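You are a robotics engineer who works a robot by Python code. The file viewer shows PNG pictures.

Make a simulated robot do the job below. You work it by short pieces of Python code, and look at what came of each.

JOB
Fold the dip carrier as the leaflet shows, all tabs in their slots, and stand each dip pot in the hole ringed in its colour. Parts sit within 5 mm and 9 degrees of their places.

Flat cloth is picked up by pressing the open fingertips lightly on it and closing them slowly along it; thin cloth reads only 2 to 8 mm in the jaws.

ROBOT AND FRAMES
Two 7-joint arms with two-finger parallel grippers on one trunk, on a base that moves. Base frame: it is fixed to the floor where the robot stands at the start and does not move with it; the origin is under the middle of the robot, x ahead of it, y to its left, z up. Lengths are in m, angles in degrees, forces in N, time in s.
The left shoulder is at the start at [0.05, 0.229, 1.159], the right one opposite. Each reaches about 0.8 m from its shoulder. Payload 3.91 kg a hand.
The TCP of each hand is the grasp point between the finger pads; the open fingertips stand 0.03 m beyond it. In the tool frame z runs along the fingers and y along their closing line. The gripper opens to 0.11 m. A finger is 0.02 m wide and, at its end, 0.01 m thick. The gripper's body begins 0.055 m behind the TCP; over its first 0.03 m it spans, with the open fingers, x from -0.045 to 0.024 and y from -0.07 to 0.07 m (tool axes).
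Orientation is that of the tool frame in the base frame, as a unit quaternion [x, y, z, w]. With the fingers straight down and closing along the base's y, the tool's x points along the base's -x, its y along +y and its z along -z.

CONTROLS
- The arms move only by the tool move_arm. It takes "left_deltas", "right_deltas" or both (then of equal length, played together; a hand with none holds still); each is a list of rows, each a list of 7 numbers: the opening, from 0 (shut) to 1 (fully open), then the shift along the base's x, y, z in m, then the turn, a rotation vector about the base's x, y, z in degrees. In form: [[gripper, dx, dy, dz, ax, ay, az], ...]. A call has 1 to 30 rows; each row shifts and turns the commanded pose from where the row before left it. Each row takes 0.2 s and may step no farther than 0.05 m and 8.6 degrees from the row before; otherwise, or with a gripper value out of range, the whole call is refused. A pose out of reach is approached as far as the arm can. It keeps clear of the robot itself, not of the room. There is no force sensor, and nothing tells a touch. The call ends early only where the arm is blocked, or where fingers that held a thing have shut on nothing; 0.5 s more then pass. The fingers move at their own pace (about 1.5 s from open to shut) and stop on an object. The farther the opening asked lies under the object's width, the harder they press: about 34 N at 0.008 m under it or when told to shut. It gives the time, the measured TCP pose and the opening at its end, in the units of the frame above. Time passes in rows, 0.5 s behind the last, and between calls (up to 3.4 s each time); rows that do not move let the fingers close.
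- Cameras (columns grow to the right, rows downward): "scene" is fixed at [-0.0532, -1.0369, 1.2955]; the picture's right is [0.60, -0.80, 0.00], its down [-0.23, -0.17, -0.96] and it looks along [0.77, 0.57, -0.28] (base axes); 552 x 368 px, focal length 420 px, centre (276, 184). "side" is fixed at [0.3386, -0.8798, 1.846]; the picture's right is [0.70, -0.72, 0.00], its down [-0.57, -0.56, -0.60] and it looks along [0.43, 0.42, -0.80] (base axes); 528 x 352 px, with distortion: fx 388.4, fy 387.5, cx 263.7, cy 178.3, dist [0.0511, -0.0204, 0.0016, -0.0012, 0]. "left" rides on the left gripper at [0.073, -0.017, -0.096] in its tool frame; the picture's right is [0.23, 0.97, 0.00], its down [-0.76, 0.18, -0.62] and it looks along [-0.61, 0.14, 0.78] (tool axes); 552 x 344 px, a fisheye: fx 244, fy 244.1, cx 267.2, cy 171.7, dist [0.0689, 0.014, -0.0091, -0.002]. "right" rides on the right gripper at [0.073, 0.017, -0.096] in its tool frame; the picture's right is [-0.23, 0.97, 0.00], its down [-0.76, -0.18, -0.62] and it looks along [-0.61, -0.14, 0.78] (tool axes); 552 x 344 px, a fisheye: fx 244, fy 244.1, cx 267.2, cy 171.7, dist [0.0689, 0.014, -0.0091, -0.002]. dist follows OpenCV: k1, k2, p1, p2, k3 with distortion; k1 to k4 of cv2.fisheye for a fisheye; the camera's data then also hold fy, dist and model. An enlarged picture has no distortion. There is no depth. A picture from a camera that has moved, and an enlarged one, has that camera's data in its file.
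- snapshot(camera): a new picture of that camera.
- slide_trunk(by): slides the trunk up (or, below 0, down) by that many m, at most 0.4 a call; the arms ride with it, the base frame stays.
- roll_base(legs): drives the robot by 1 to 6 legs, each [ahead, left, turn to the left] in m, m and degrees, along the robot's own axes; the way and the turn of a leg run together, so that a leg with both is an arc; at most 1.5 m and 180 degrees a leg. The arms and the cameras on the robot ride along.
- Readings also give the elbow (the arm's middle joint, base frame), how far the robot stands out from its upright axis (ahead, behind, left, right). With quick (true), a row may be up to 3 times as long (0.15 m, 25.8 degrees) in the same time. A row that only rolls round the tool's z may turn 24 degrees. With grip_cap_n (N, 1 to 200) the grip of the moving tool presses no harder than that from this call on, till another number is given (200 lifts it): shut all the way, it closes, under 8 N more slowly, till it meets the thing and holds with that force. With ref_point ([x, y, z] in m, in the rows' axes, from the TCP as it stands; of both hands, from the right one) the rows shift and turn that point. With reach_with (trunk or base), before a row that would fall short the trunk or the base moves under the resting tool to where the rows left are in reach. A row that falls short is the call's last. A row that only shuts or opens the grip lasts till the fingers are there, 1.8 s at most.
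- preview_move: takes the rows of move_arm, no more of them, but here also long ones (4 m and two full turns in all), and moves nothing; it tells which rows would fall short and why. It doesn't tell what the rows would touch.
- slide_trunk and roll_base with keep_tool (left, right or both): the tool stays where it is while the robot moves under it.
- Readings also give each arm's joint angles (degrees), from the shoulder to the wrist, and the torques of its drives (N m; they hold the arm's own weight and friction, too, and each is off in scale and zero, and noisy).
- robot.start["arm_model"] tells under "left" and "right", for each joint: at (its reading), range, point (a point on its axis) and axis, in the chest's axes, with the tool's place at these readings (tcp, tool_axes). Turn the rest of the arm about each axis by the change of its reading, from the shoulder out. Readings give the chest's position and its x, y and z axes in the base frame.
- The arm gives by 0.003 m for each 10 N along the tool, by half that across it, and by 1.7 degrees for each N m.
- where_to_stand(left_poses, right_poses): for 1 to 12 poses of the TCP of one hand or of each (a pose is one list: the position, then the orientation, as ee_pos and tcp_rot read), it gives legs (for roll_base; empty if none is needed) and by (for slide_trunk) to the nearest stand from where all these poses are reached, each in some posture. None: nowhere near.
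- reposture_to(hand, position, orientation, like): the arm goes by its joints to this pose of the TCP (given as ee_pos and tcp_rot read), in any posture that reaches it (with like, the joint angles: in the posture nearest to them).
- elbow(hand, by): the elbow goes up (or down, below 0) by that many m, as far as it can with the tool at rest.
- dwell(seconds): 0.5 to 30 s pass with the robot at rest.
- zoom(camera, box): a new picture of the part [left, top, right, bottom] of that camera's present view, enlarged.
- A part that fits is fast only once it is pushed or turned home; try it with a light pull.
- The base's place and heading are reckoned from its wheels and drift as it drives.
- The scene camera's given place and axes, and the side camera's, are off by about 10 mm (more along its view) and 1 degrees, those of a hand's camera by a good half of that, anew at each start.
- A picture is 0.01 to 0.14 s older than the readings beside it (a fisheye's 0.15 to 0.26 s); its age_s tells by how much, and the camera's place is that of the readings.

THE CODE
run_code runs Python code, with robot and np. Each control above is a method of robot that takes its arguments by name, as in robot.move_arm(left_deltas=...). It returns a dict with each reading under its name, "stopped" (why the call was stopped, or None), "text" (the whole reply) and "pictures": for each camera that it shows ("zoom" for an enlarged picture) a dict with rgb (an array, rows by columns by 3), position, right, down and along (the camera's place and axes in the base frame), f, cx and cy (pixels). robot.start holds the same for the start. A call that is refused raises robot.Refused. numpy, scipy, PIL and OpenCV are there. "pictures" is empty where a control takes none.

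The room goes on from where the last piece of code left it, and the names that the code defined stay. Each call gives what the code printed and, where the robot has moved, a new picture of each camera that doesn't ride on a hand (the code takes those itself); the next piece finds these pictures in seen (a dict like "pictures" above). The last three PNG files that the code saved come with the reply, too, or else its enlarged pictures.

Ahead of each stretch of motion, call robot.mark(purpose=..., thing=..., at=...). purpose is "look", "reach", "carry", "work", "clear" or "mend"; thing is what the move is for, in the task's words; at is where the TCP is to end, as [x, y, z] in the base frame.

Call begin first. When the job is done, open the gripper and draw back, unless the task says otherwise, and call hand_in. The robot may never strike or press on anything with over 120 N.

Request:
begin()

```text
The code runs in /workdir/runs/start0.
time: 0.0
left_ee_pos: [0.5027, 0.1284, 1.1614]
left_tcp_rot: [0.001, 1.0, 0.0, 0.0]
left_grip_width: 0.1097
left_joint angles: [114.8, 26.1, -92.8, 76.8, -70.0, 102.8, -127.6]
left_joint torques: [13.45, 0.14, 7.23, -2.44, -0.09, -0.06, 0.26]
left_elbow: [0.3143, 0.3462, 1.2798]
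right_ee_pos: [0.3591, -0.2121, 1.0955]
right_tcp_rot: [-0.001, 1.0, 0.0, 0.0]
right_grip_width: 0.11
right_joint angles: [85.5, 51.7, -58.5, 121.3, -77.1, 115.2, -108.2]
right_joint torques: [10.17, -0.1, 4.84, -0.77, -0.07, -0.02, -0.02]
right_elbow: [0.2555, -0.4588, 1.1551]
trunk travel left (down, up): [-0.379, 0.124]
robot x, y, heading: [0.0037, 0.0013, -0.2]
stands out: [0.551, 0.295, 0.411, 0.53]
chest position: [-0.0009, -0.0008, 1.1607]
chest axes: [[1.0, 0.0, 0.0], [0.0, 1.0, 0.0], [0.0, 0.0, 1.0]]
at 0 s; pictures: scene, side
```

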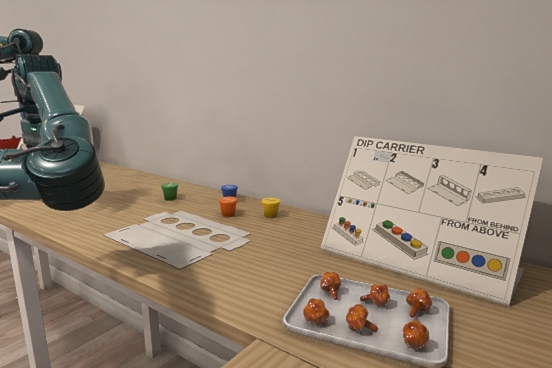

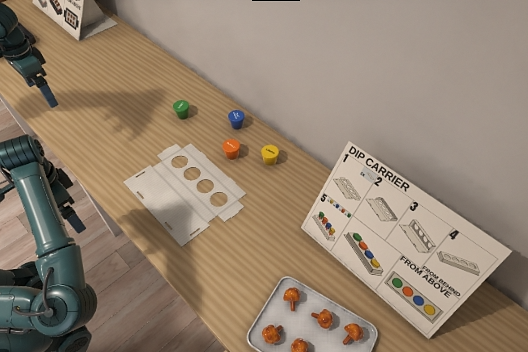

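```python
from PIL import Image
def save(p,name,s=1):
    im=Image.fromarray(np.asarray(p['rgb']).astype(np.uint8))
    if s!=1: im=im.resize((int(im.width*s),int(im.height*s)),Image.LANCZOS)
    im.save(name)
r=robot.zoom(camera="scene",box=[315,125,552,310]); print(r['text']); print(r['pictures']['zoom']['rgb'].shape)
save(r['pictures']['zoom'],'a.png')
r=robot.zoom(camera="scene",box=[335,145,435,215]); save(r['pictures']['zoom'],'b.png')
r=robot.zoom(camera="scene",box=[420,152,540,230]); save(r['pictures']['zoom'],'c.png')
print(robot.start.keys())
```

```text
1.99 times; it has an f, cx and cy of its own
(368, 552, 3)
dict_keys(['stopped', 'text', 'time', 'left_ee_pos', 'left_tcp_rot', 'left_grip_width', 'left_joint angles', 'left_joint torques', 'left_elbow', 'right_ee_pos', 'right_tcp_rot', 'right_grip_width', 'right_joint angles', 'right_joint torques', 'right_elbow', 'trunk travel left (down, up)', 'robot x, y, heading', 'stands out', 'chest position', 'chest axes', 'pictures', 'arm_model'])
at 0 s; pictures: a.png, b.png, c.png
```

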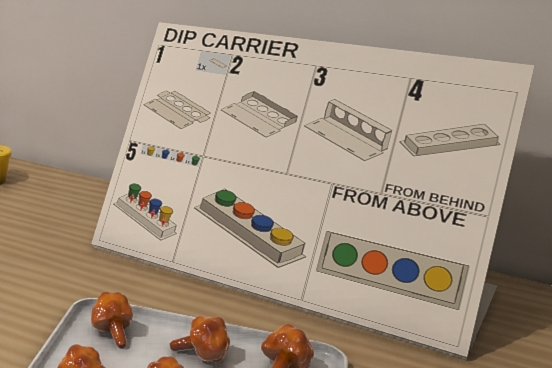

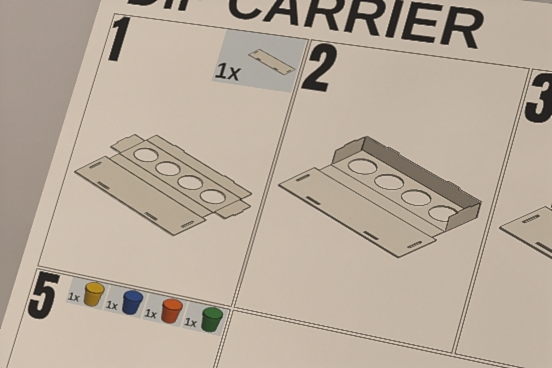

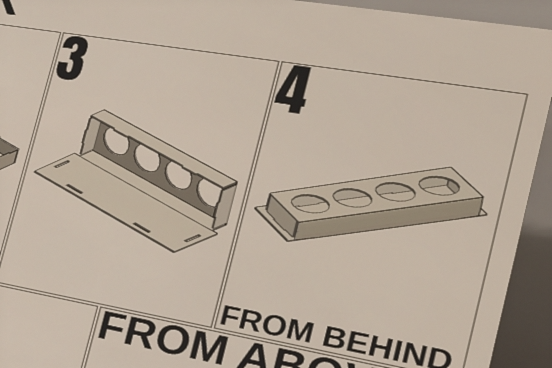

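```python
r=robot.zoom(camera="scene",box=[380,162,435,202]); save(r['pictures']['zoom'],'a.png',2)
r=robot.zoom(camera="scene",box=[422,170,482,212]); save(r['pictures']['zoom'],'b.png',2)
r=robot.zoom(camera="scene",box=[470,175,532,215]); save(r['pictures']['zoom'],'c.png',2)
```

```text
at 0 s; pictures: a.png, b.png, c.png
```

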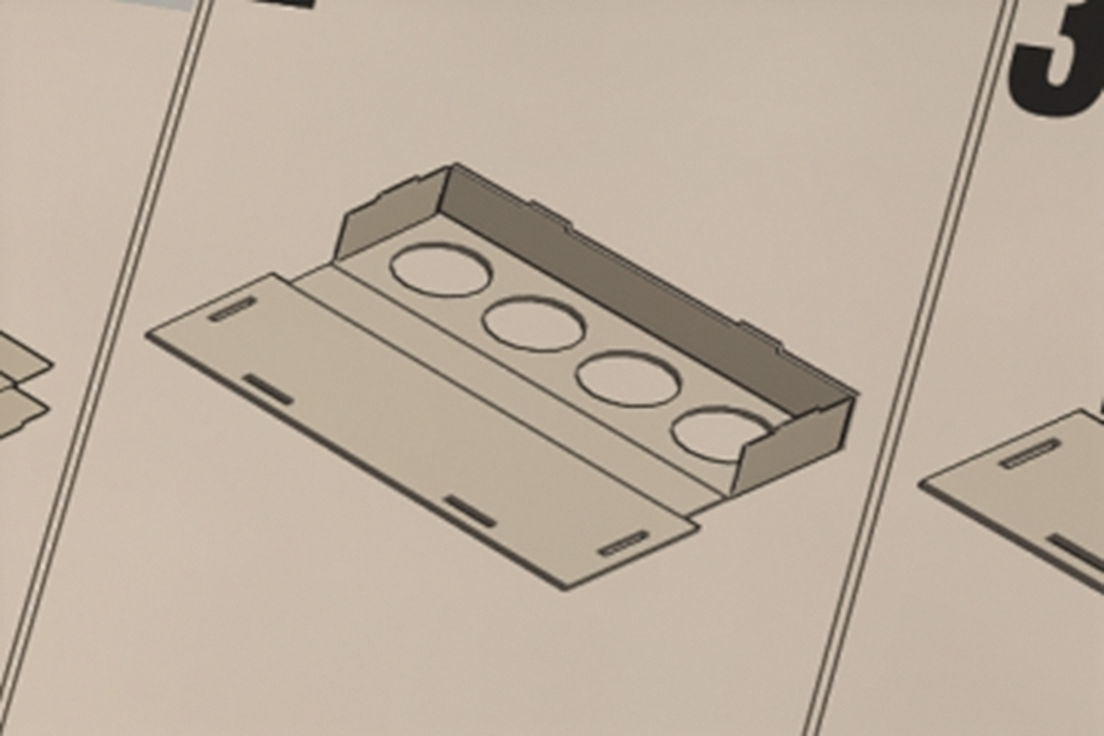

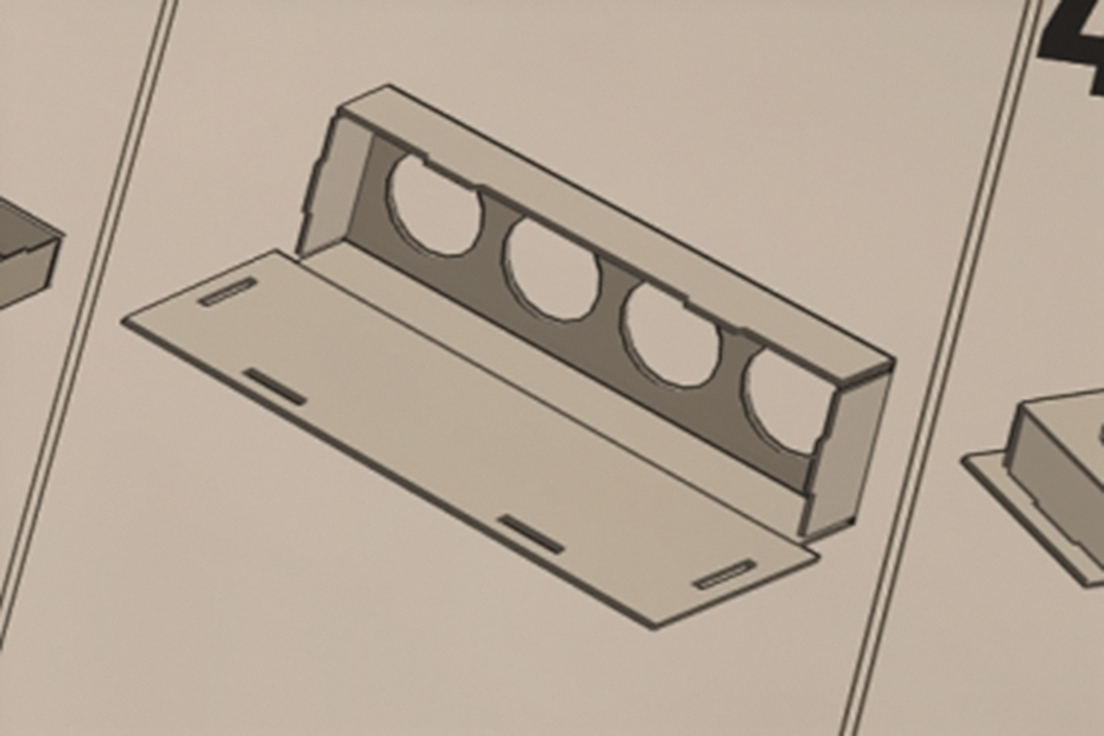

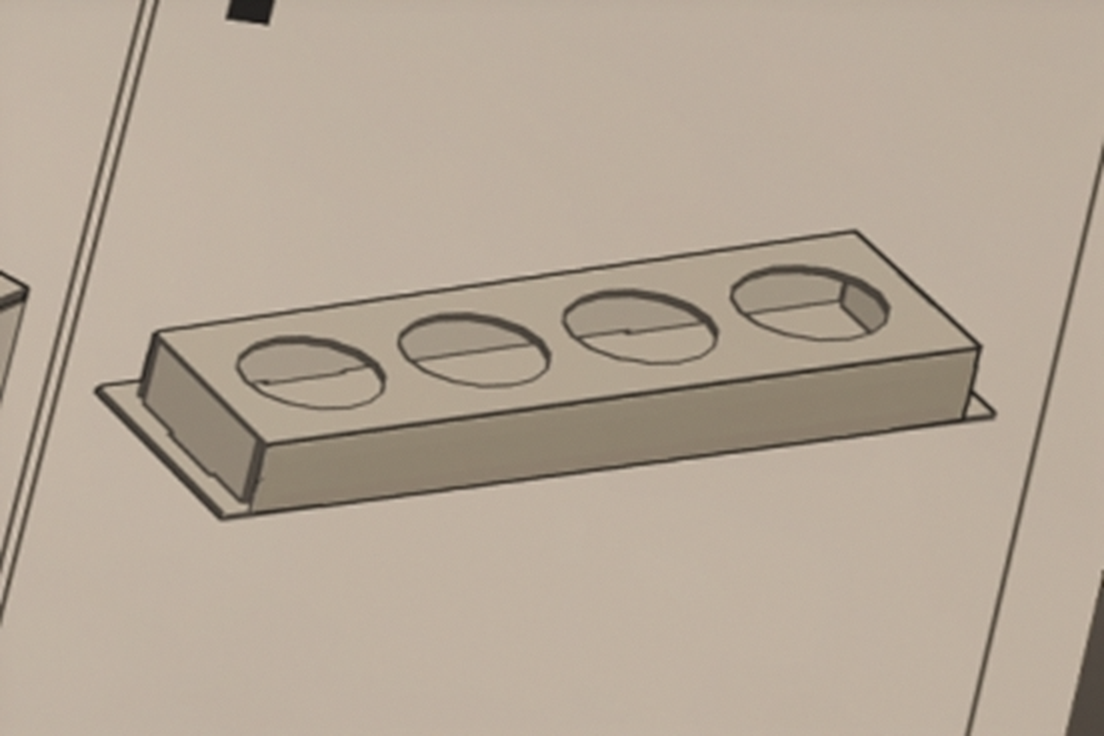

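```python
r=robot.zoom(camera="scene",box=[322,195,442,275]); save(r['pictures']['zoom'],'a.png',2)
r=robot.zoom(camera="scene",box=[98,190,262,280]); save(r['pictures']['zoom'],'b.png',2); zs=r['pictures']['zoom']
r=robot.zoom(camera="side",box=[110,135,260,250]); save(r['pictures']['zoom'],'c.png',2); zd=r['pictures']['zoom']
for z in (zs,zd): print({k:v for k,v in z.items() if k!='rgb'})
print(robot.start['arm_model'])
```

```text
{'position': array([-0.0532, -1.0369,  1.2955]), 'right': array([ 0.597 , -0.8022,  0.    ]), 'down': array([-0.2259, -0.1681, -0.9595]), 'along': array([ 0.7697,  0.5729, -0.2816]), 'f': 1415.5, 'cx': 599.1, 'cy': 12.3, 'age_s': 0.028}
{'position': array([ 0.3386, -0.8798,  1.846 ]), 'right': array([ 0.6965, -0.7175,  0.    ]), 'down': array([-0.5733, -0.5565, -0.6013]), 'along': array([ 0.4314,  0.4188, -0.799 ]), 'f': 1195.7, 'cx': 504.2, 'cy': 133.4, 'age_s': 0.021}
{'left': {'at': [114.82, 26.08, -92.84, 76.79, -69.97, 102.77, -127.55], 'range': [[-66.0, 170.0], [-23.0, 147.0], [-147.0, 147.0], [2.0, 144.0], [-164.0, 164.0], [-115.0, 115.0], [-172.0, 172.0]], 'point': [[0.05, 0.1646, 0.0], [0.05, 0.229, 0.0], [0.1258, 0.2699, 0.0351], [0.3111, 0.3474, 0.1197], [0.3821, 0.2858, 0.1477], [0.5034, 0.1282, 0.1929], [0.5035, 0.1282, 0.1379]], 'axis': [[0.0, -1.0, 0.0], [-0.4198, 0.0, 0.9076], [-0.8152, -0.4397, -0.3771], [0.3995, 0.0446, -0.9156], [-0.5946, 0.7729, -0.2218], [0.7924, 0.61, 0.0014], [-0.0016, -0.0003, 1.0]], 'slides': [False, False, False, False, False, False, False], 'tcp': [0.5037, 0.1282, 0.0029], 'tool_axes': [[-1.0, -0.0007, -0.0016], [-0.0007, 1.0, 0.0003], [0.0016, 0.0003, -1.0]]}, 'right': {'at': [85.46, 51.69, -58.49, 121.35, -77.13, 115.16, -108.23], 'range': [[-66.0, 170.0], [-23.0, 147.0], [-147.0, 147.0], [2.0,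 144.0], [-164.0, 164.0], [-115.0, 115.0], [-172.0, 172.0]], 'point': [[0.05, -0.1646, 0.0], [0.05, -0.229, 0.0], [0.1075, -0.302, -0.0046], [0.2558, -0.4617, -0.0058], [0.3009, -0.387, 0.039], [0.3587, -0.2117, 0.1258], [0.3587, -0.2117, 0.0708]], 'axis': [[0.0, -1.0, 0.0], [-0.0791, 0.0, -0.9969], [0.618, -0.7846, -0.049], [-0.3413, -0.324, 0.8824], [0.2833, 0.8596, 0.4252], [-0.9497, 0.313, 0.0], [0.0, 0.0001, -1.0]], 'slides': [False, False, False, False, False, False, False], 'tcp': [0.3587, -0.2117, -0.0642], 'tool_axes': [[-1.0, 0.0002, 0.0], [0.0002, 1.0, 0.0001], [0.0, 0.0001, -1.0]]}}
at 0 s; pictures: a.png, b.png, c.png
```

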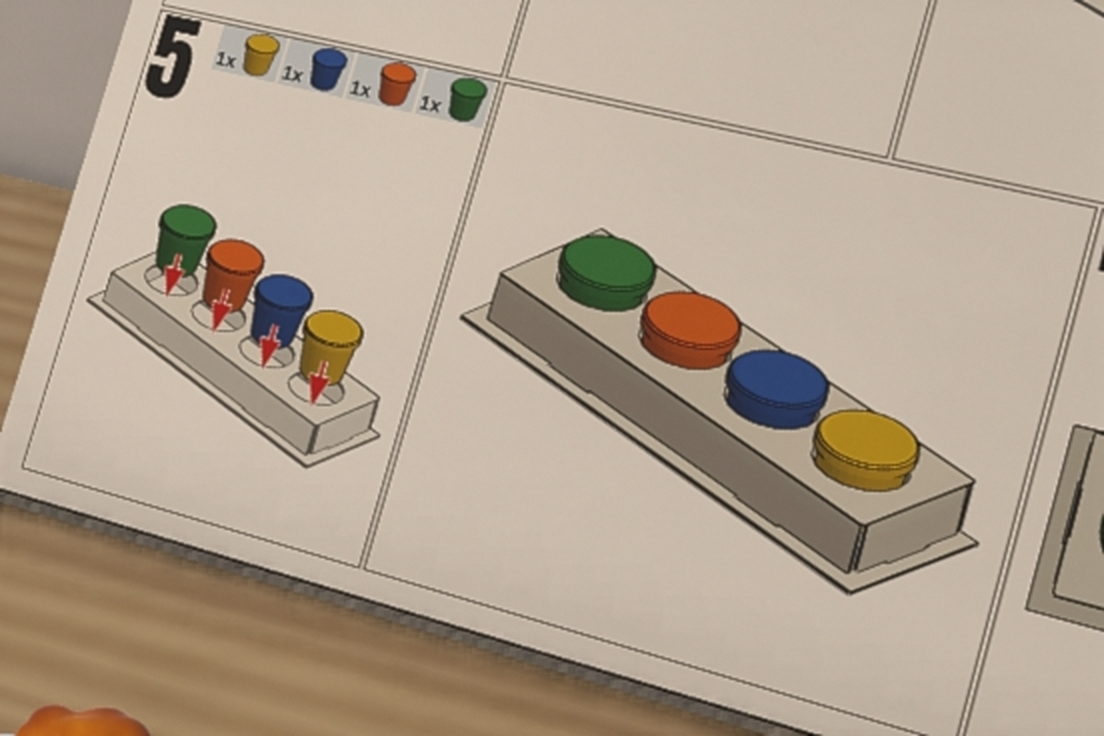

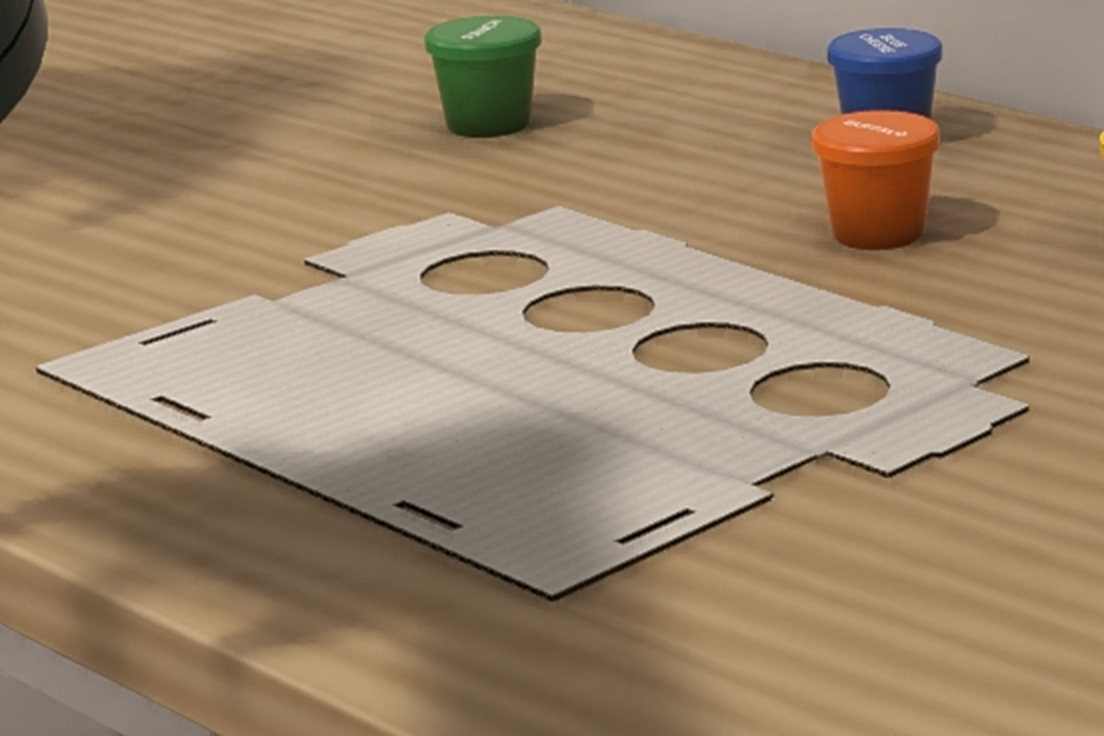

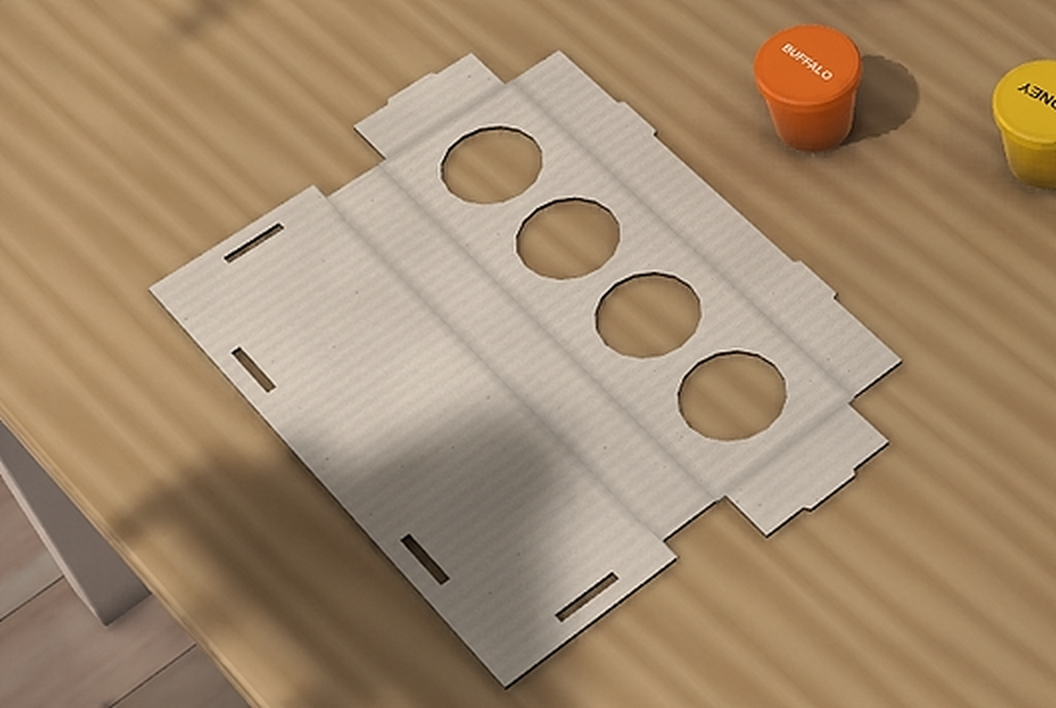

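```python
import cv2
from scipy.spatial.transform import Rotation as R
np.set_printoptions(precision=4,suppress=True,linewidth=150)
def ray(p,u,v):
    fy=p.get('fy',p['f'])
    if 'dist' in p and p.get('dist') is not None:
        K=np.array([[p['f'],0,p['cx']],[0,fy,p['cy']],[0,0,1.]])
        pt=np.array([[[u,v]]],float)
        if 'fish' in str(p.get('model')): xy=cv2.fisheye.undistortPoints(pt,K,np.array(p['dist'],float))[0,0]
        else: xy=cv2.undistortPoints(pt,K,np.array(p['dist'],float))[0,0]
    else: xy=[(u-p['cx'])/p['f'],(v-p['cy'])/fy]
    d=np.array(p['right'])*xy[0]+np.array(p['down'])*xy[1]+np.array(p['along'])
    return np.array(p['position']),d/np.linalg.norm(d)
def tri(rays):
    A=np.zeros((3,3));b=np.zeros(3)
    for o,d in rays:
        M=np.eye(3)-np.outer(d,d);A+=M;b+=M@o
    x=np.linalg.solve(A,b)
    return x,[np.linalg.norm(np.cross(x-o,d)) for o,d in rays]
def onz(p,u,v,z):
    o,d=ray(p,u,v); return o+d*(z-o[2])/d[2]
pts={'base_nl':((38,367),(149,289)),'base_nr':((552,596),(505,686)),'base_fr':((773,493),(677,557)),'base_fl':((255,294),(314,185)),
'fl_l_n':((305,260),(354,126)),'fl_l_f':((449,212),(471,53)),'fw_l':((559,206),(558,50)),'fw_r':((1029,357),(902,361)),'fl_r_f':((1029,405),(888,442)),'fl_r_n':((889,472),(767,535)),
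'top_nr':((826,452),(724,495)),'top_fr':((974,384),(849,402)),'top_nl':((346,276),(385,160)),'top_fl':((495,227),(505,84))}
for k,(a,b) in pts.items():
    x,e=tri([ray(zs,a[0]/2-.25,a[1]/2-.25),ray(zd,b[0]/2-.25,b[1]/2-.25)]);print(k,x,np.round(e,4))
rl=robot.snapshot(camera='left');rr=robot.snapshot(camera='right')
pl0=rl['pictures']['left'];pr0=rr['pictures']['right']
print({k:v for k,v in pr0.items() if k!='rgb'})
save(pl0,'a.png',2);save(pr0,'b.png',2)
```

```text
base_nl [ 0.5492 -0.0071  0.8202] [0.0194 0.0194]
base_nr [ 0.538  -0.3329  0.8223] [0.0146 0.0146]
base_fr [ 0.6411 -0.3385  0.8236] [0.0148 0.0148]
base_fl [ 0.6533 -0.0111  0.8205] [0.0201 0.0201]
fl_l_n [0.695  0.0093 0.8191] [0.0203 0.0203]
fl_l_f [0.7752 0.0055 0.82  ] [0.0205 0.0205]
fw_l [ 0.8124 -0.0294  0.8201] [0.0197 0.0197]
fw_r [ 0.7998 -0.3326  0.8234] [0.016 0.016]
fl_r_f [ 0.7601 -0.3645  0.8242] [0.015 0.015]
fl_r_n [ 0.6806 -0.361   0.8237] [0.0147 0.0147]
top_nr [ 0.6813 -0.3276  0.8224] [0.015 0.015]
top_fr [ 0.7631 -0.3326  0.8239] [0.015 0.015]
top_nl [ 0.6919 -0.0244  0.8202] [0.02 0.02]
top_fl [ 0.7744 -0.028   0.8202] [0.0198 0.0198]
{'position': array([ 0.2842, -0.1941,  1.1899]), 'right': array([ 0.2273,  0.9738, -0.0011]), 'down': array([ 0.7615, -0.1769,  0.6235]), 'along': array([ 0.607 , -0.1427, -0.7818]), 'f': 244.0, 'cx': 267.2, 'cy': 171.7, 'fy': 244.1, 'dist': array([ 0.0689,  0.014 , -0.0091, -0.002 ]), 'model': 'fisheye', 'age_s': 0.239}
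at 0 s; pictures: a.png, b.png
```

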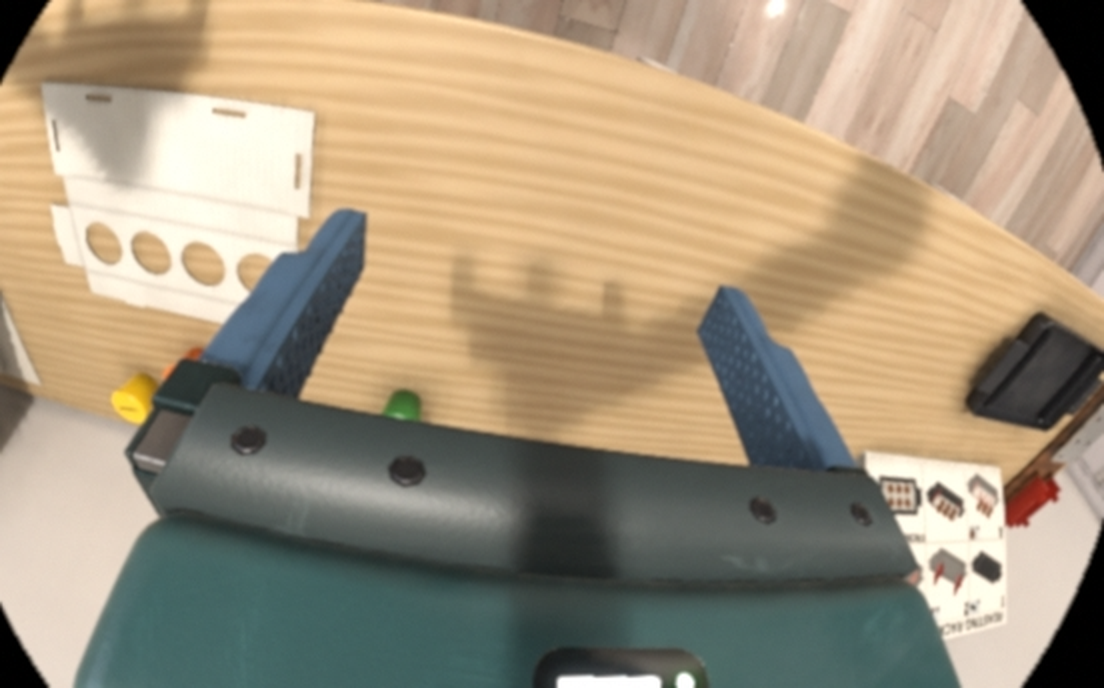

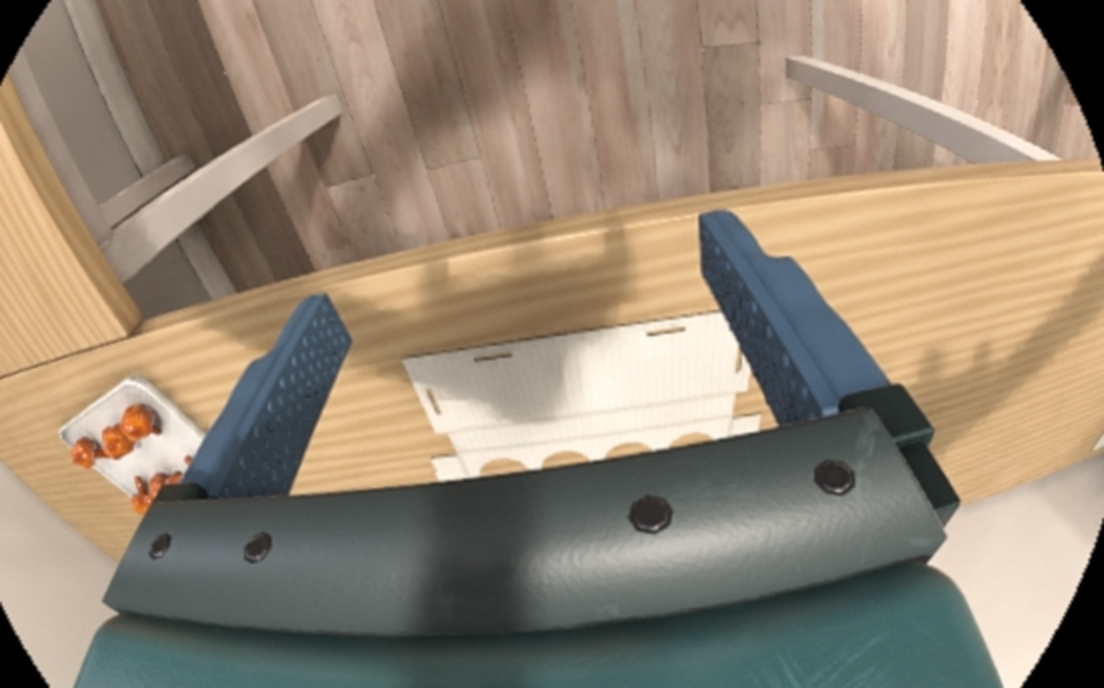

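```python
zl=robot.zoom(camera='left',box=[10,30,200,170])['pictures']['zoom']
zr=robot.zoom(camera='right',box=[190,135,400,255])['pictures']['zoom']
save(zl,'a.png',2);save(zr,'b.png',2)
zg=robot.zoom(camera='side',box=[0,40,110,250])['pictures']['zoom'];save(zg,'c.png',2)
for z in (zl,zr,zg): print({k:v for k,v in z.items() if k!='rgb'},z['rgb'].shape)
```

```text
{'position': array([0.43  , 0.1115, 1.2578]), 'right': array([-0.228 ,  0.9737, -0.0012]), 'down': array([0.7606, 0.1788, 0.6241]), 'along': array([ 0.6078,  0.1414, -0.7814]), 'f': 372.7, 'cx': 656.5, 'cy': 458.0, 'age_s': 0.242} (552, 552, 3)
{'position': array([ 0.2842, -0.1941,  1.1899]), 'right': array([ 0.2273,  0.9738, -0.0011]), 'down': array([ 0.7615, -0.1769,  0.6235]), 'along': array([ 0.607 , -0.1427, -0.7818]), 'f': 583.4, 'cx': 195.6, 'cy': 212.1, 'age_s': 0.239} (552, 552, 3)
{'position': array([ 0.3386, -0.8798,  1.846 ]), 'right': array([ 0.6965, -0.7175,  0.    ]), 'down': array([-0.5733, -0.5565, -0.6013]), 'along': array([ 0.4314,  0.4188, -0.799 ]), 'f': 660.9, 'cx': 449.7, 'cy': 233.2, 'age_s': 0.021} (354, 528, 3)
at 0 s; pictures: a.png, b.png, c.png
```

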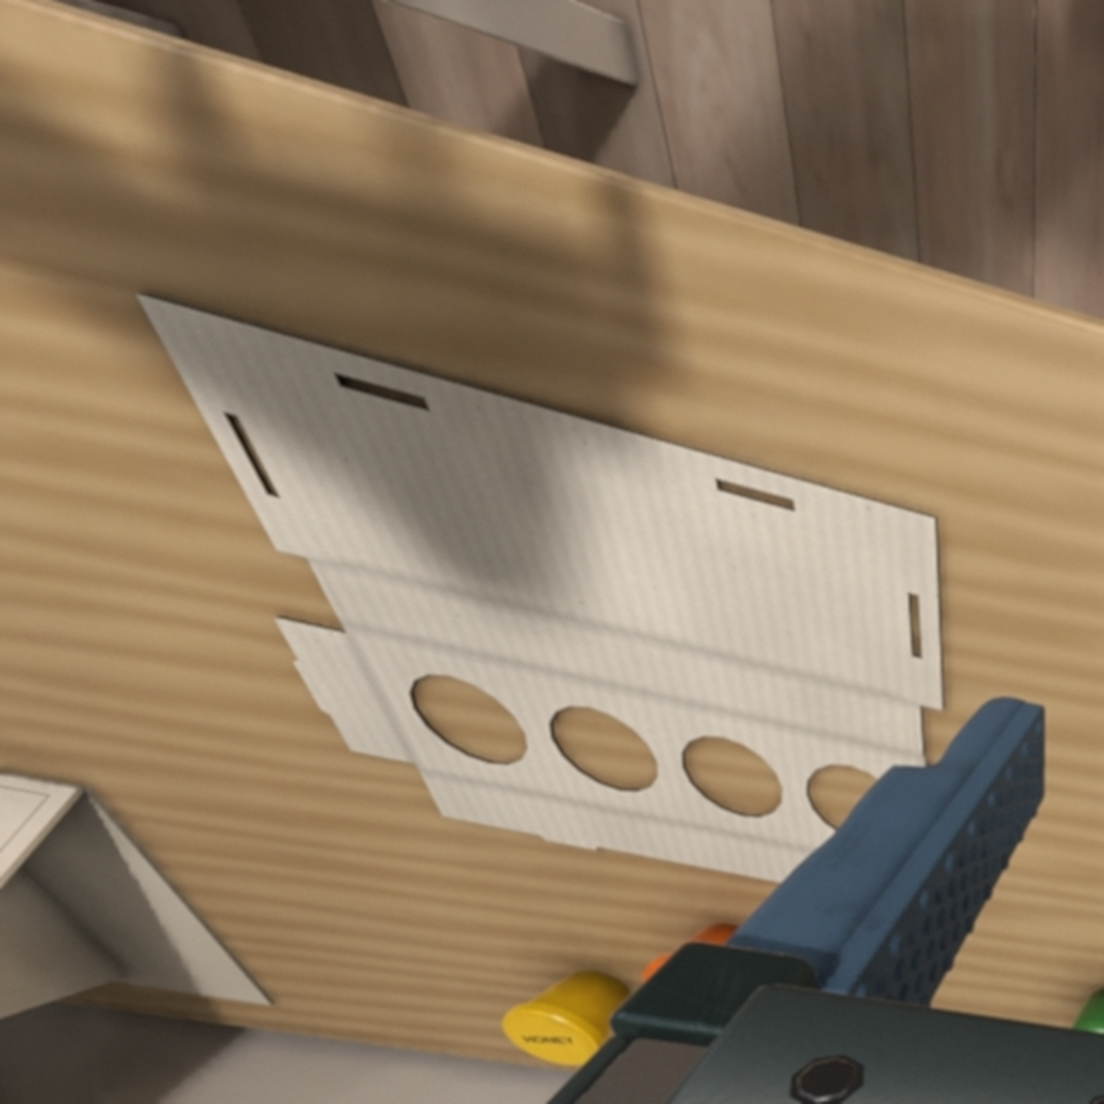

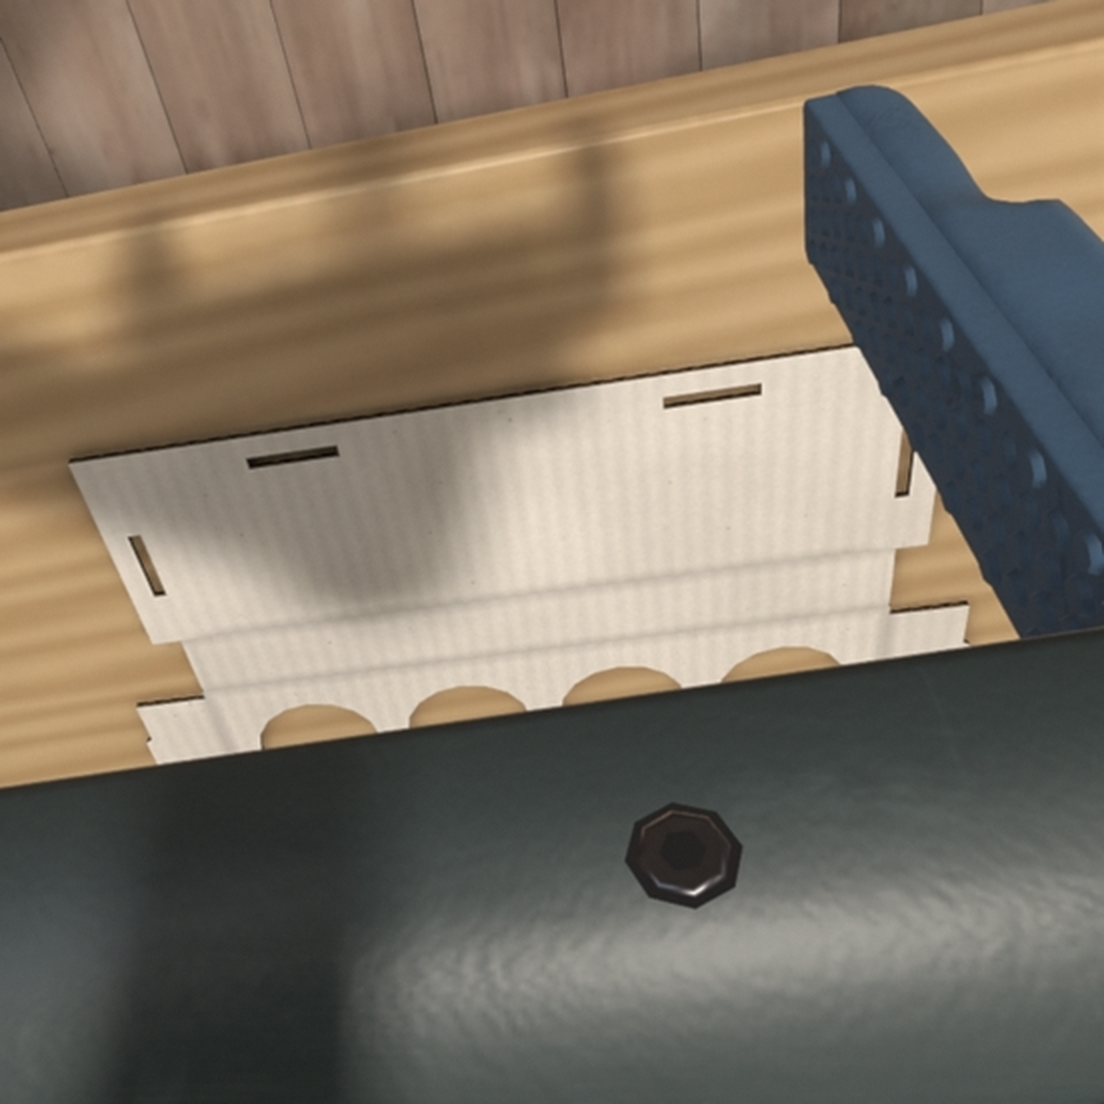

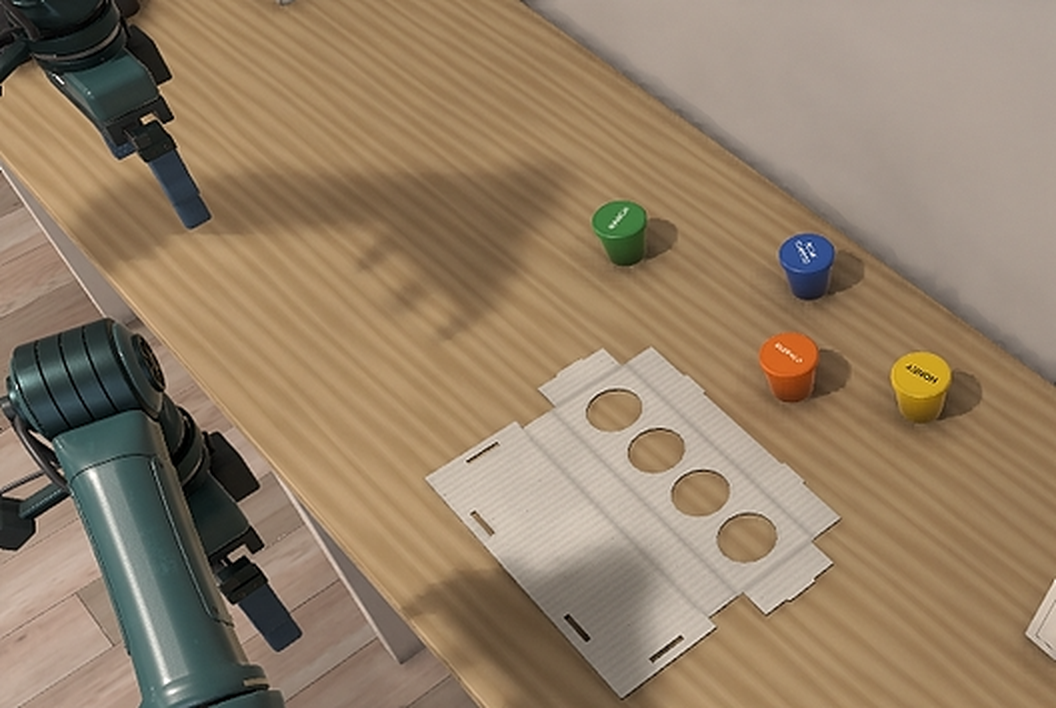

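```python
fl1=robot.zoom(camera='left',box=[130,90,210,170])['pictures']['zoom']
fl2=robot.zoom(camera='left',box=[330,125,410,205])['pictures']['zoom']
fr1=robot.zoom(camera='right',box=[115,130,195,210])['pictures']['zoom']
fr2=robot.zoom(camera='right',box=[330,90,410,170])['pictures']['zoom']
def grid(ps,name,n=2):
    h=max(p['rgb'].shape[0] for p in ps);w=max(p['rgb'].shape[1] for p in ps)
    im=Image.new('RGB',(w*n,h*((len(ps)+n-1)//n)))
    for i,p in enumerate(ps): im.paste(Image.fromarray(p['rgb'].astype(np.uint8)),(w*(i%n),h*(i//n)))
    im.save(name); print(name,w,h)
grid([fl1,fl2,fr1,fr2],'a.png')
g1=robot.zoom(camera='side',box=[10,55,98,114])['pictures']['zoom']
g2=robot.zoom(camera='side',box=[25,185,113,244])['pictures']['zoom']
save(g1,'b.png',2);save(g2,'c.png',2)
def proj(p,X):
    d=np.array(X)-np.array(p['position']);c=np.array([d@p['right'],d@p['down'],d@p['along']])
    return np.array([p['cx']+p['f']*c[0]/c[2],p['cy']+p.get('fy',p['f'])*c[1]/c[2]])
S=robot.start
for h,ps in (('left',(fl1,fl2,g1)),('right',(fr1,fr2,g2))):
    Rm=R.from_quat(S[h+'_tcp_rot']);P=np.array(S[h+'_ee_pos'])
    for p,s in zip(ps,(-1,1,-1)):
        print(h,s,[proj(p,P+Rm.apply([x,s*.055,.03])) for x in (.01,-.01)])
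```

```text
a.png 552 552
left -1 [array([340.2624, 139.6478]), array([341.565 , 321.3959])]
left 1 [array([167.0341, 143.161 ]), array([ 84.7807, 292.3783])]
left -1 [array([203.548 , 309.9095]), array([245.5933, 287.7689])]
right -1 [array([442.181 , 144.1229]), array([522.4362, 287.5125])]
right 1 [array([171.5123, 178.3814]), array([170.4002, 354.3975])]
right -1 [array([276.1955, 284.9791]), array([323.6789, 251.7512])]
at 0 s; pictures: a.png, b.png, c.png
```

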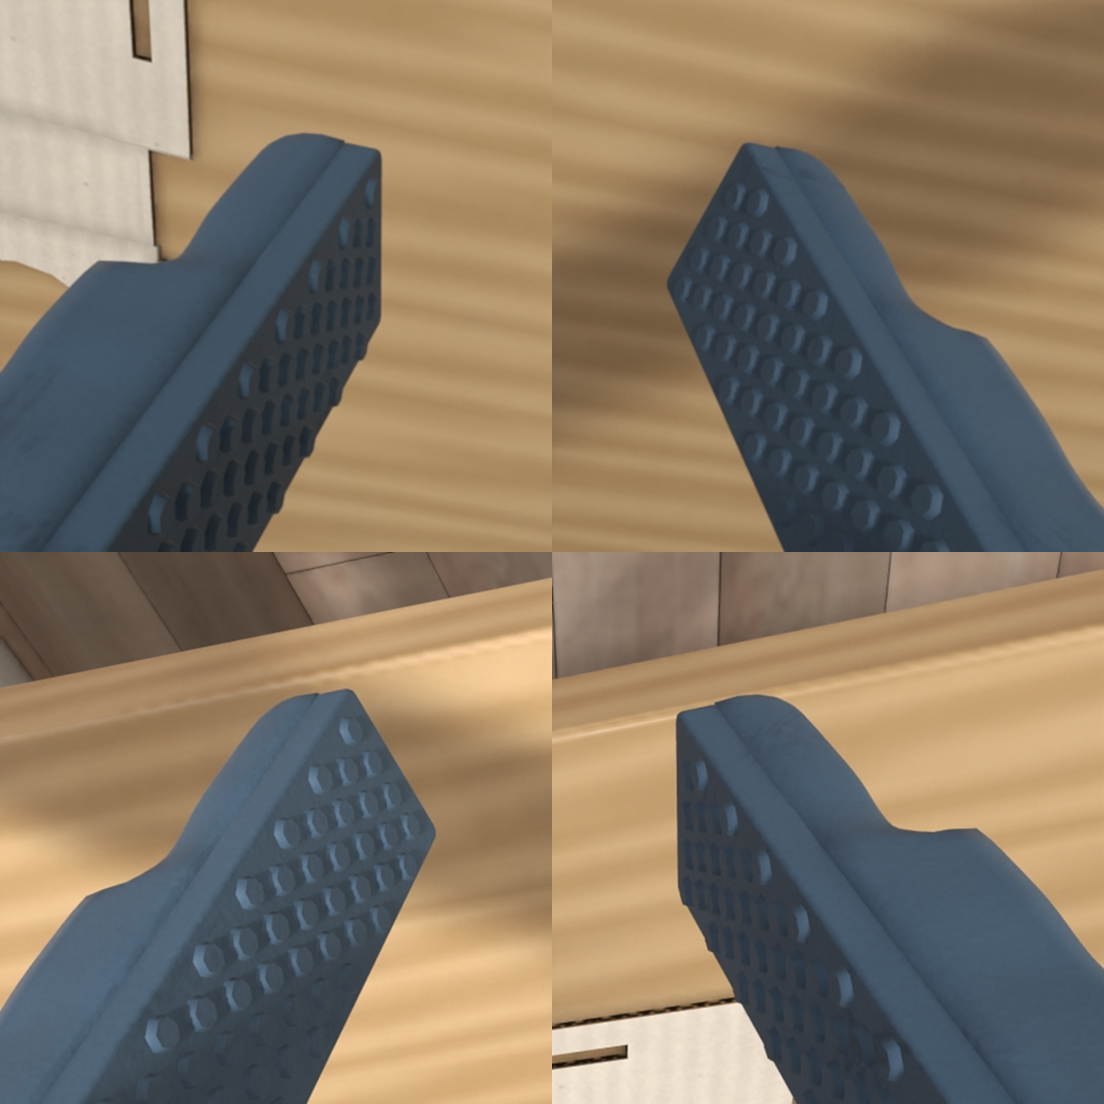

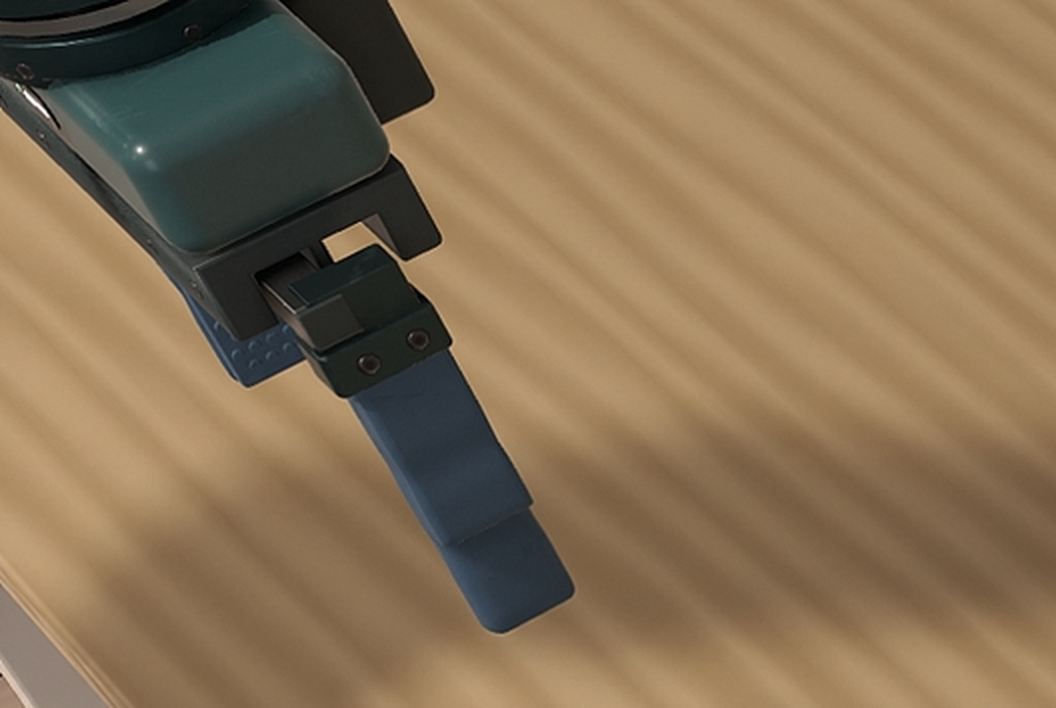

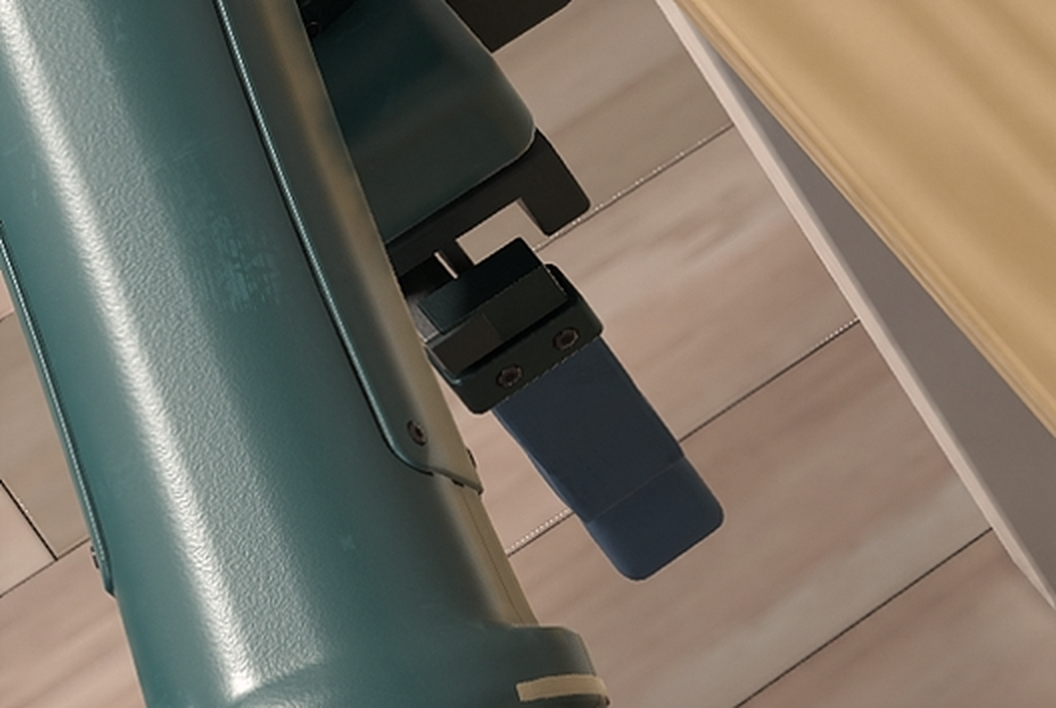

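```python
from scipy.optimize import least_squares
def axes(p):
    M=np.array([p['right'],p['down'],p['along']]).T
    U,_,Vt=np.linalg.svd(M);return U@Vt
def corr(p,c):
    M=axes(p);q=dict(p)
    q['position']=np.array(p['position'])+M@c[:3]
    M2=M@R.from_rotvec(c[3:]).as_matrix()
    q['right'],q['down'],q['along']=M2.T
    return q
h2=lambda a:(a[0]/2-.25,a[1]/2-.25)
OBS=[]  # cam, pic, name, uv, sigma
for k,(a,b) in pts.items():
    OBS+= [('scene',zs,k,h2(a),.8),('side',zd,k,h2(b),.8)]
for k,a in {'base_nr':(137,294),'base_nl':(937,518),'base_fl':(942,709),'base_fr':(277,549),'fl_r_n':(275,618),'fl_r_f':(351,751),'fw_r':(442,816),'top_nr':(346,633),'top_fr':(413,763)}.items(): OBS.append(('left',zl,k,h2(a),.8))
for k,a in {'base_nr':(69,463),'base_fr':(152,643),'base_fl':(928,544),'fl_r_n':(137,707),'top_nr':(205,699),'top_nl':(890,613),'fl_l_n':(969,605)}.items(): OBS.append(('right',zr,k,h2(a),.8))
OBS.append(('left',fl1,'base_fl',(190,158),2))
for k,(a,b,c,d) in {'s_l':((177,332),(254,243),(915,625),None),'s_fl':((181,407),(253,369),(755,494),(712,396)),'s_fr':((428,515),(425,559),(382,391),(293,457)),'s_r':((655,526),(587,597),(252,454),(147,565))}.items():
    OBS+=[('scene',zs,k,h2(a),.8),('side',zd,k,h2(b),.8),('left',zl,k,h2(c),.8)]
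    if d: OBS.append(('right',zr,k,h2(d),.8))
def tp(S,h,v): return np.array(S[h+'_ee_pos'])+R.from_quat(S[h+'_tcp_rot']).apply(v)
KN=[]
for h,p,s,uvs in (('left',fl1,-1,((381,148),(381,323))),('left',fl2,1,((194,141),(114,286))),('right',fr1,-1,((350,135),(437,283))),('right',fr2,1,((125,161),(127,341)))):
    for x,uv in zip((.01,-.01),uvs): KN.append((h,p,tp(S,h,[x,s*.055,.03]),uv,6))
for h,p,uvs in (('left',g1,((492,638),(580,594))),('right',g2,((634,586),(728,520)))):
    for x,uv in zip((.01,-.01),uvs): KN.append(('side',p,tp(S,h,[x,-.063,.03]),h2(uv),5))
CAMS=['scene','side','left','right']
def BA(verbose=True):
    global CAL,PT,ZC
    names=sorted({o[2] for o in OBS})
    def unpack(x):
        cal={c:x[6*i:6*i+6] for i,c in enumerate(CAMS)}
        P={n:x[25+3*i:28+3*i] for i,n in enumerate(names)}
        return cal,x[24],P
    def res(x):
        cal,z,P=unpack(x);r=[];cache={}
        def cp(c,p):
            if id(p) not in cache: cache[id(p)]=corr(p,cal[c])
            return cache[id(p)]
        for c,p,n,uv,s in OBS: r+=list((proj(cp(c,p),P[n])-uv)/s)
        for c,p,X,uv,s in KN: r+=list((proj(cp(c,p),X)-uv)/s)
        for n in names:
            if not n.startswith('_'): r.append((P[n][2]-z)/.0002)
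        for c in CAMS:
            k=1 if c in('scene','side') else .55
            r+=list(cal[c]/(k*np.array([.01,.01,.02,.0175,.0175,.0175])))
        return np.array(r)
    x0=np.r_[np.zeros(24),.82,np.tile([.65,-.15,.82],len(names))]
    s=least_squares(res,x0,x_scale=.01)
    CAL,ZC,PT=unpack(s.x)
    cov=np.linalg.inv(s.jac.T@s.jac);sd=np.sqrt(np.diag(cov))
    print('cost',s.cost,len(s.fun),'z',ZC,sd[24:28])
    if verbose:
        for c in CAMS: print(c,CAL[c][:3],np.degrees(CAL[c][3:]))
        for n in names: print(n,PT[n])
    for i,o in enumerate(OBS+KN):
        e=s.fun[2*i:2*i+2]
        if np.abs(e).max()>2: print('big',o[0],o[2],e)
BA()
```

```text
cost 12.951256240452418 186 z 0.8623610511933062 [0.0017 0.0015 0.0009 0.0017]
scene [ 0.002  -0.0096  0.0165] [ 0.5416  1.1711 -0.0712]
side [ 0.0005 -0.004  -0.0095] [-0.1685 -0.3997 -0.3309]
left [-0.0035 -0.0004 -0.0016] [-0.2294 -0.0325  0.0921]
right [0.0054 0.0007 0.0062] [ 0.1722  0.589  -0.1823]
base_fl [ 0.6433 -0.0554  0.8624]
base_fr [ 0.631  -0.3665  0.8623]
base_nl [ 0.5437 -0.0513  0.8623]
base_nr [ 0.5313 -0.3621  0.8623]
fl_l_f [ 0.7602 -0.0398  0.8624]
fl_l_n [ 0.6827 -0.0372  0.8623]
fl_r_f [ 0.7465 -0.391   0.8624]
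fl_r_n [ 0.6693 -0.3876  0.8623]
fw_l [ 0.7959 -0.0731  0.8624]
fw_r [ 0.7843 -0.3609  0.8624]
s_fl [ 0.5521 -0.1328  0.8624]
s_fr [ 0.5463 -0.2821  0.8624]
s_l [ 0.5981 -0.0655  0.8624]
s_r [ 0.587  -0.3526  0.8624]
top_fl [ 0.7594 -0.0717  0.8624]
top_fr [ 0.7489 -0.3609  0.8624]
top_nl [ 0.6802 -0.0682  0.8624]
top_nr [ 0.6697 -0.3564  0.8623]
at 0 s; pictures: none, as the robot has not moved
```

```python
def C(c,p): return corr(p,CAL[c])
ev=PT['base_nl']-PT['base_nr']+PT['base_fl']-PT['base_fr']+PT['fw_l']-PT['fw_r']+PT['fl_l_f']-PT['fl_r_f'];ev[2]=0;ev/=np.linalg.norm(ev)
eu=np.array([ev[1],-ev[0],0]);ez=np.array([0,0,1.])
O=(PT['base_fl']+PT['base_fr'])/2
print(eu,np.degrees(np.arctan2(eu[1],eu[0])),O)
for n in PT: print(n,np.round(1000*np.array([(PT[n]-O)@eu,(PT[n]-O)@ev]),1))
from PIL import ImageDraw
def rect(p,O,a,b,ar,br,name=None,s=3000,step=.01):
    # image columns along a, rows along b
    A=np.arange(ar[0],ar[1],1/s);B=np.arange(br[0],br[1],1/s)
    X=O+A[None,:,None]*a+B[:,None,None]*b-np.array(p['position'])
    zc=X@p['along']
    mx=p['cx']+p['f']*(X@p['right'])/zc;my=p['cy']+p['f']*(X@p['down'])/zc
    im=Image.fromarray(cv2.remap(p['rgb'].astype(np.uint8),mx.astype(np.float32),my.astype(np.float32),cv2.INTER_CUBIC))
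    d=ImageDraw.Draw(im)
    for t in np.arange(np.ceil(ar[0]/step)*step,ar[1],step):
        x=(t-ar[0])*s;d.line([x,0,x,8],fill='red');d.text((x-8,10),str(round(t*1000)),fill='blue')
    for t in np.arange(np.ceil(br[0]/step)*step,br[1],step):
        y=(t-br[0])*s;d.line([0,y,8,y],fill='red');d.text((10,y-5),str(round(t*1000)),fill='blue')
    if name: im.save(name)
    return im
rect(C('side',zd),O,-ev,-eu,(-.2,.2),(-.18,.18),'a.png')
e1=robot.zoom(camera='scene',box=[190,215,260,262])['pictures']['zoom'];save(e1,'b.png',2)
e2=robot.zoom(camera='side',box=[168,188,256,247])['pictures']['zoom'];
rect(C('side',e2),O,-ev,-eu,(0.03,.2),(-.17,.11),'c.png',s=5000)
```

```text
[ 0.9992 -0.0397  0.    ] -2.272849363157954 [ 0.6371 -0.211   0.8624]
base_fl [ -0.  155.6]
base_fr [   0.  -155.6]
base_nl [-99.7 155.8]
base_nr [ -99.8 -155.2]
fl_l_f [116.2 175.9]
fl_l_n [ 38.6 175.4]
fl_r_f [ 116.4 -175.6]
fl_r_n [  39.1 -175.3]
fw_l [153.2 144. ]
fw_r [ 153.  -143.9]
s_fl [-88.   74.8]
s_fr [-87.9 -74.7]
s_l [-44.7 143.8]
s_r [ -44.5 -143.5]
top_fl [116.6 144. ]
top_fr [ 117.6 -145.4]
top_nl [ 37.4 144.3]
top_nr [  38.3 -144. ]
at 0 s; pictures: a.png, b.png, c.png
```

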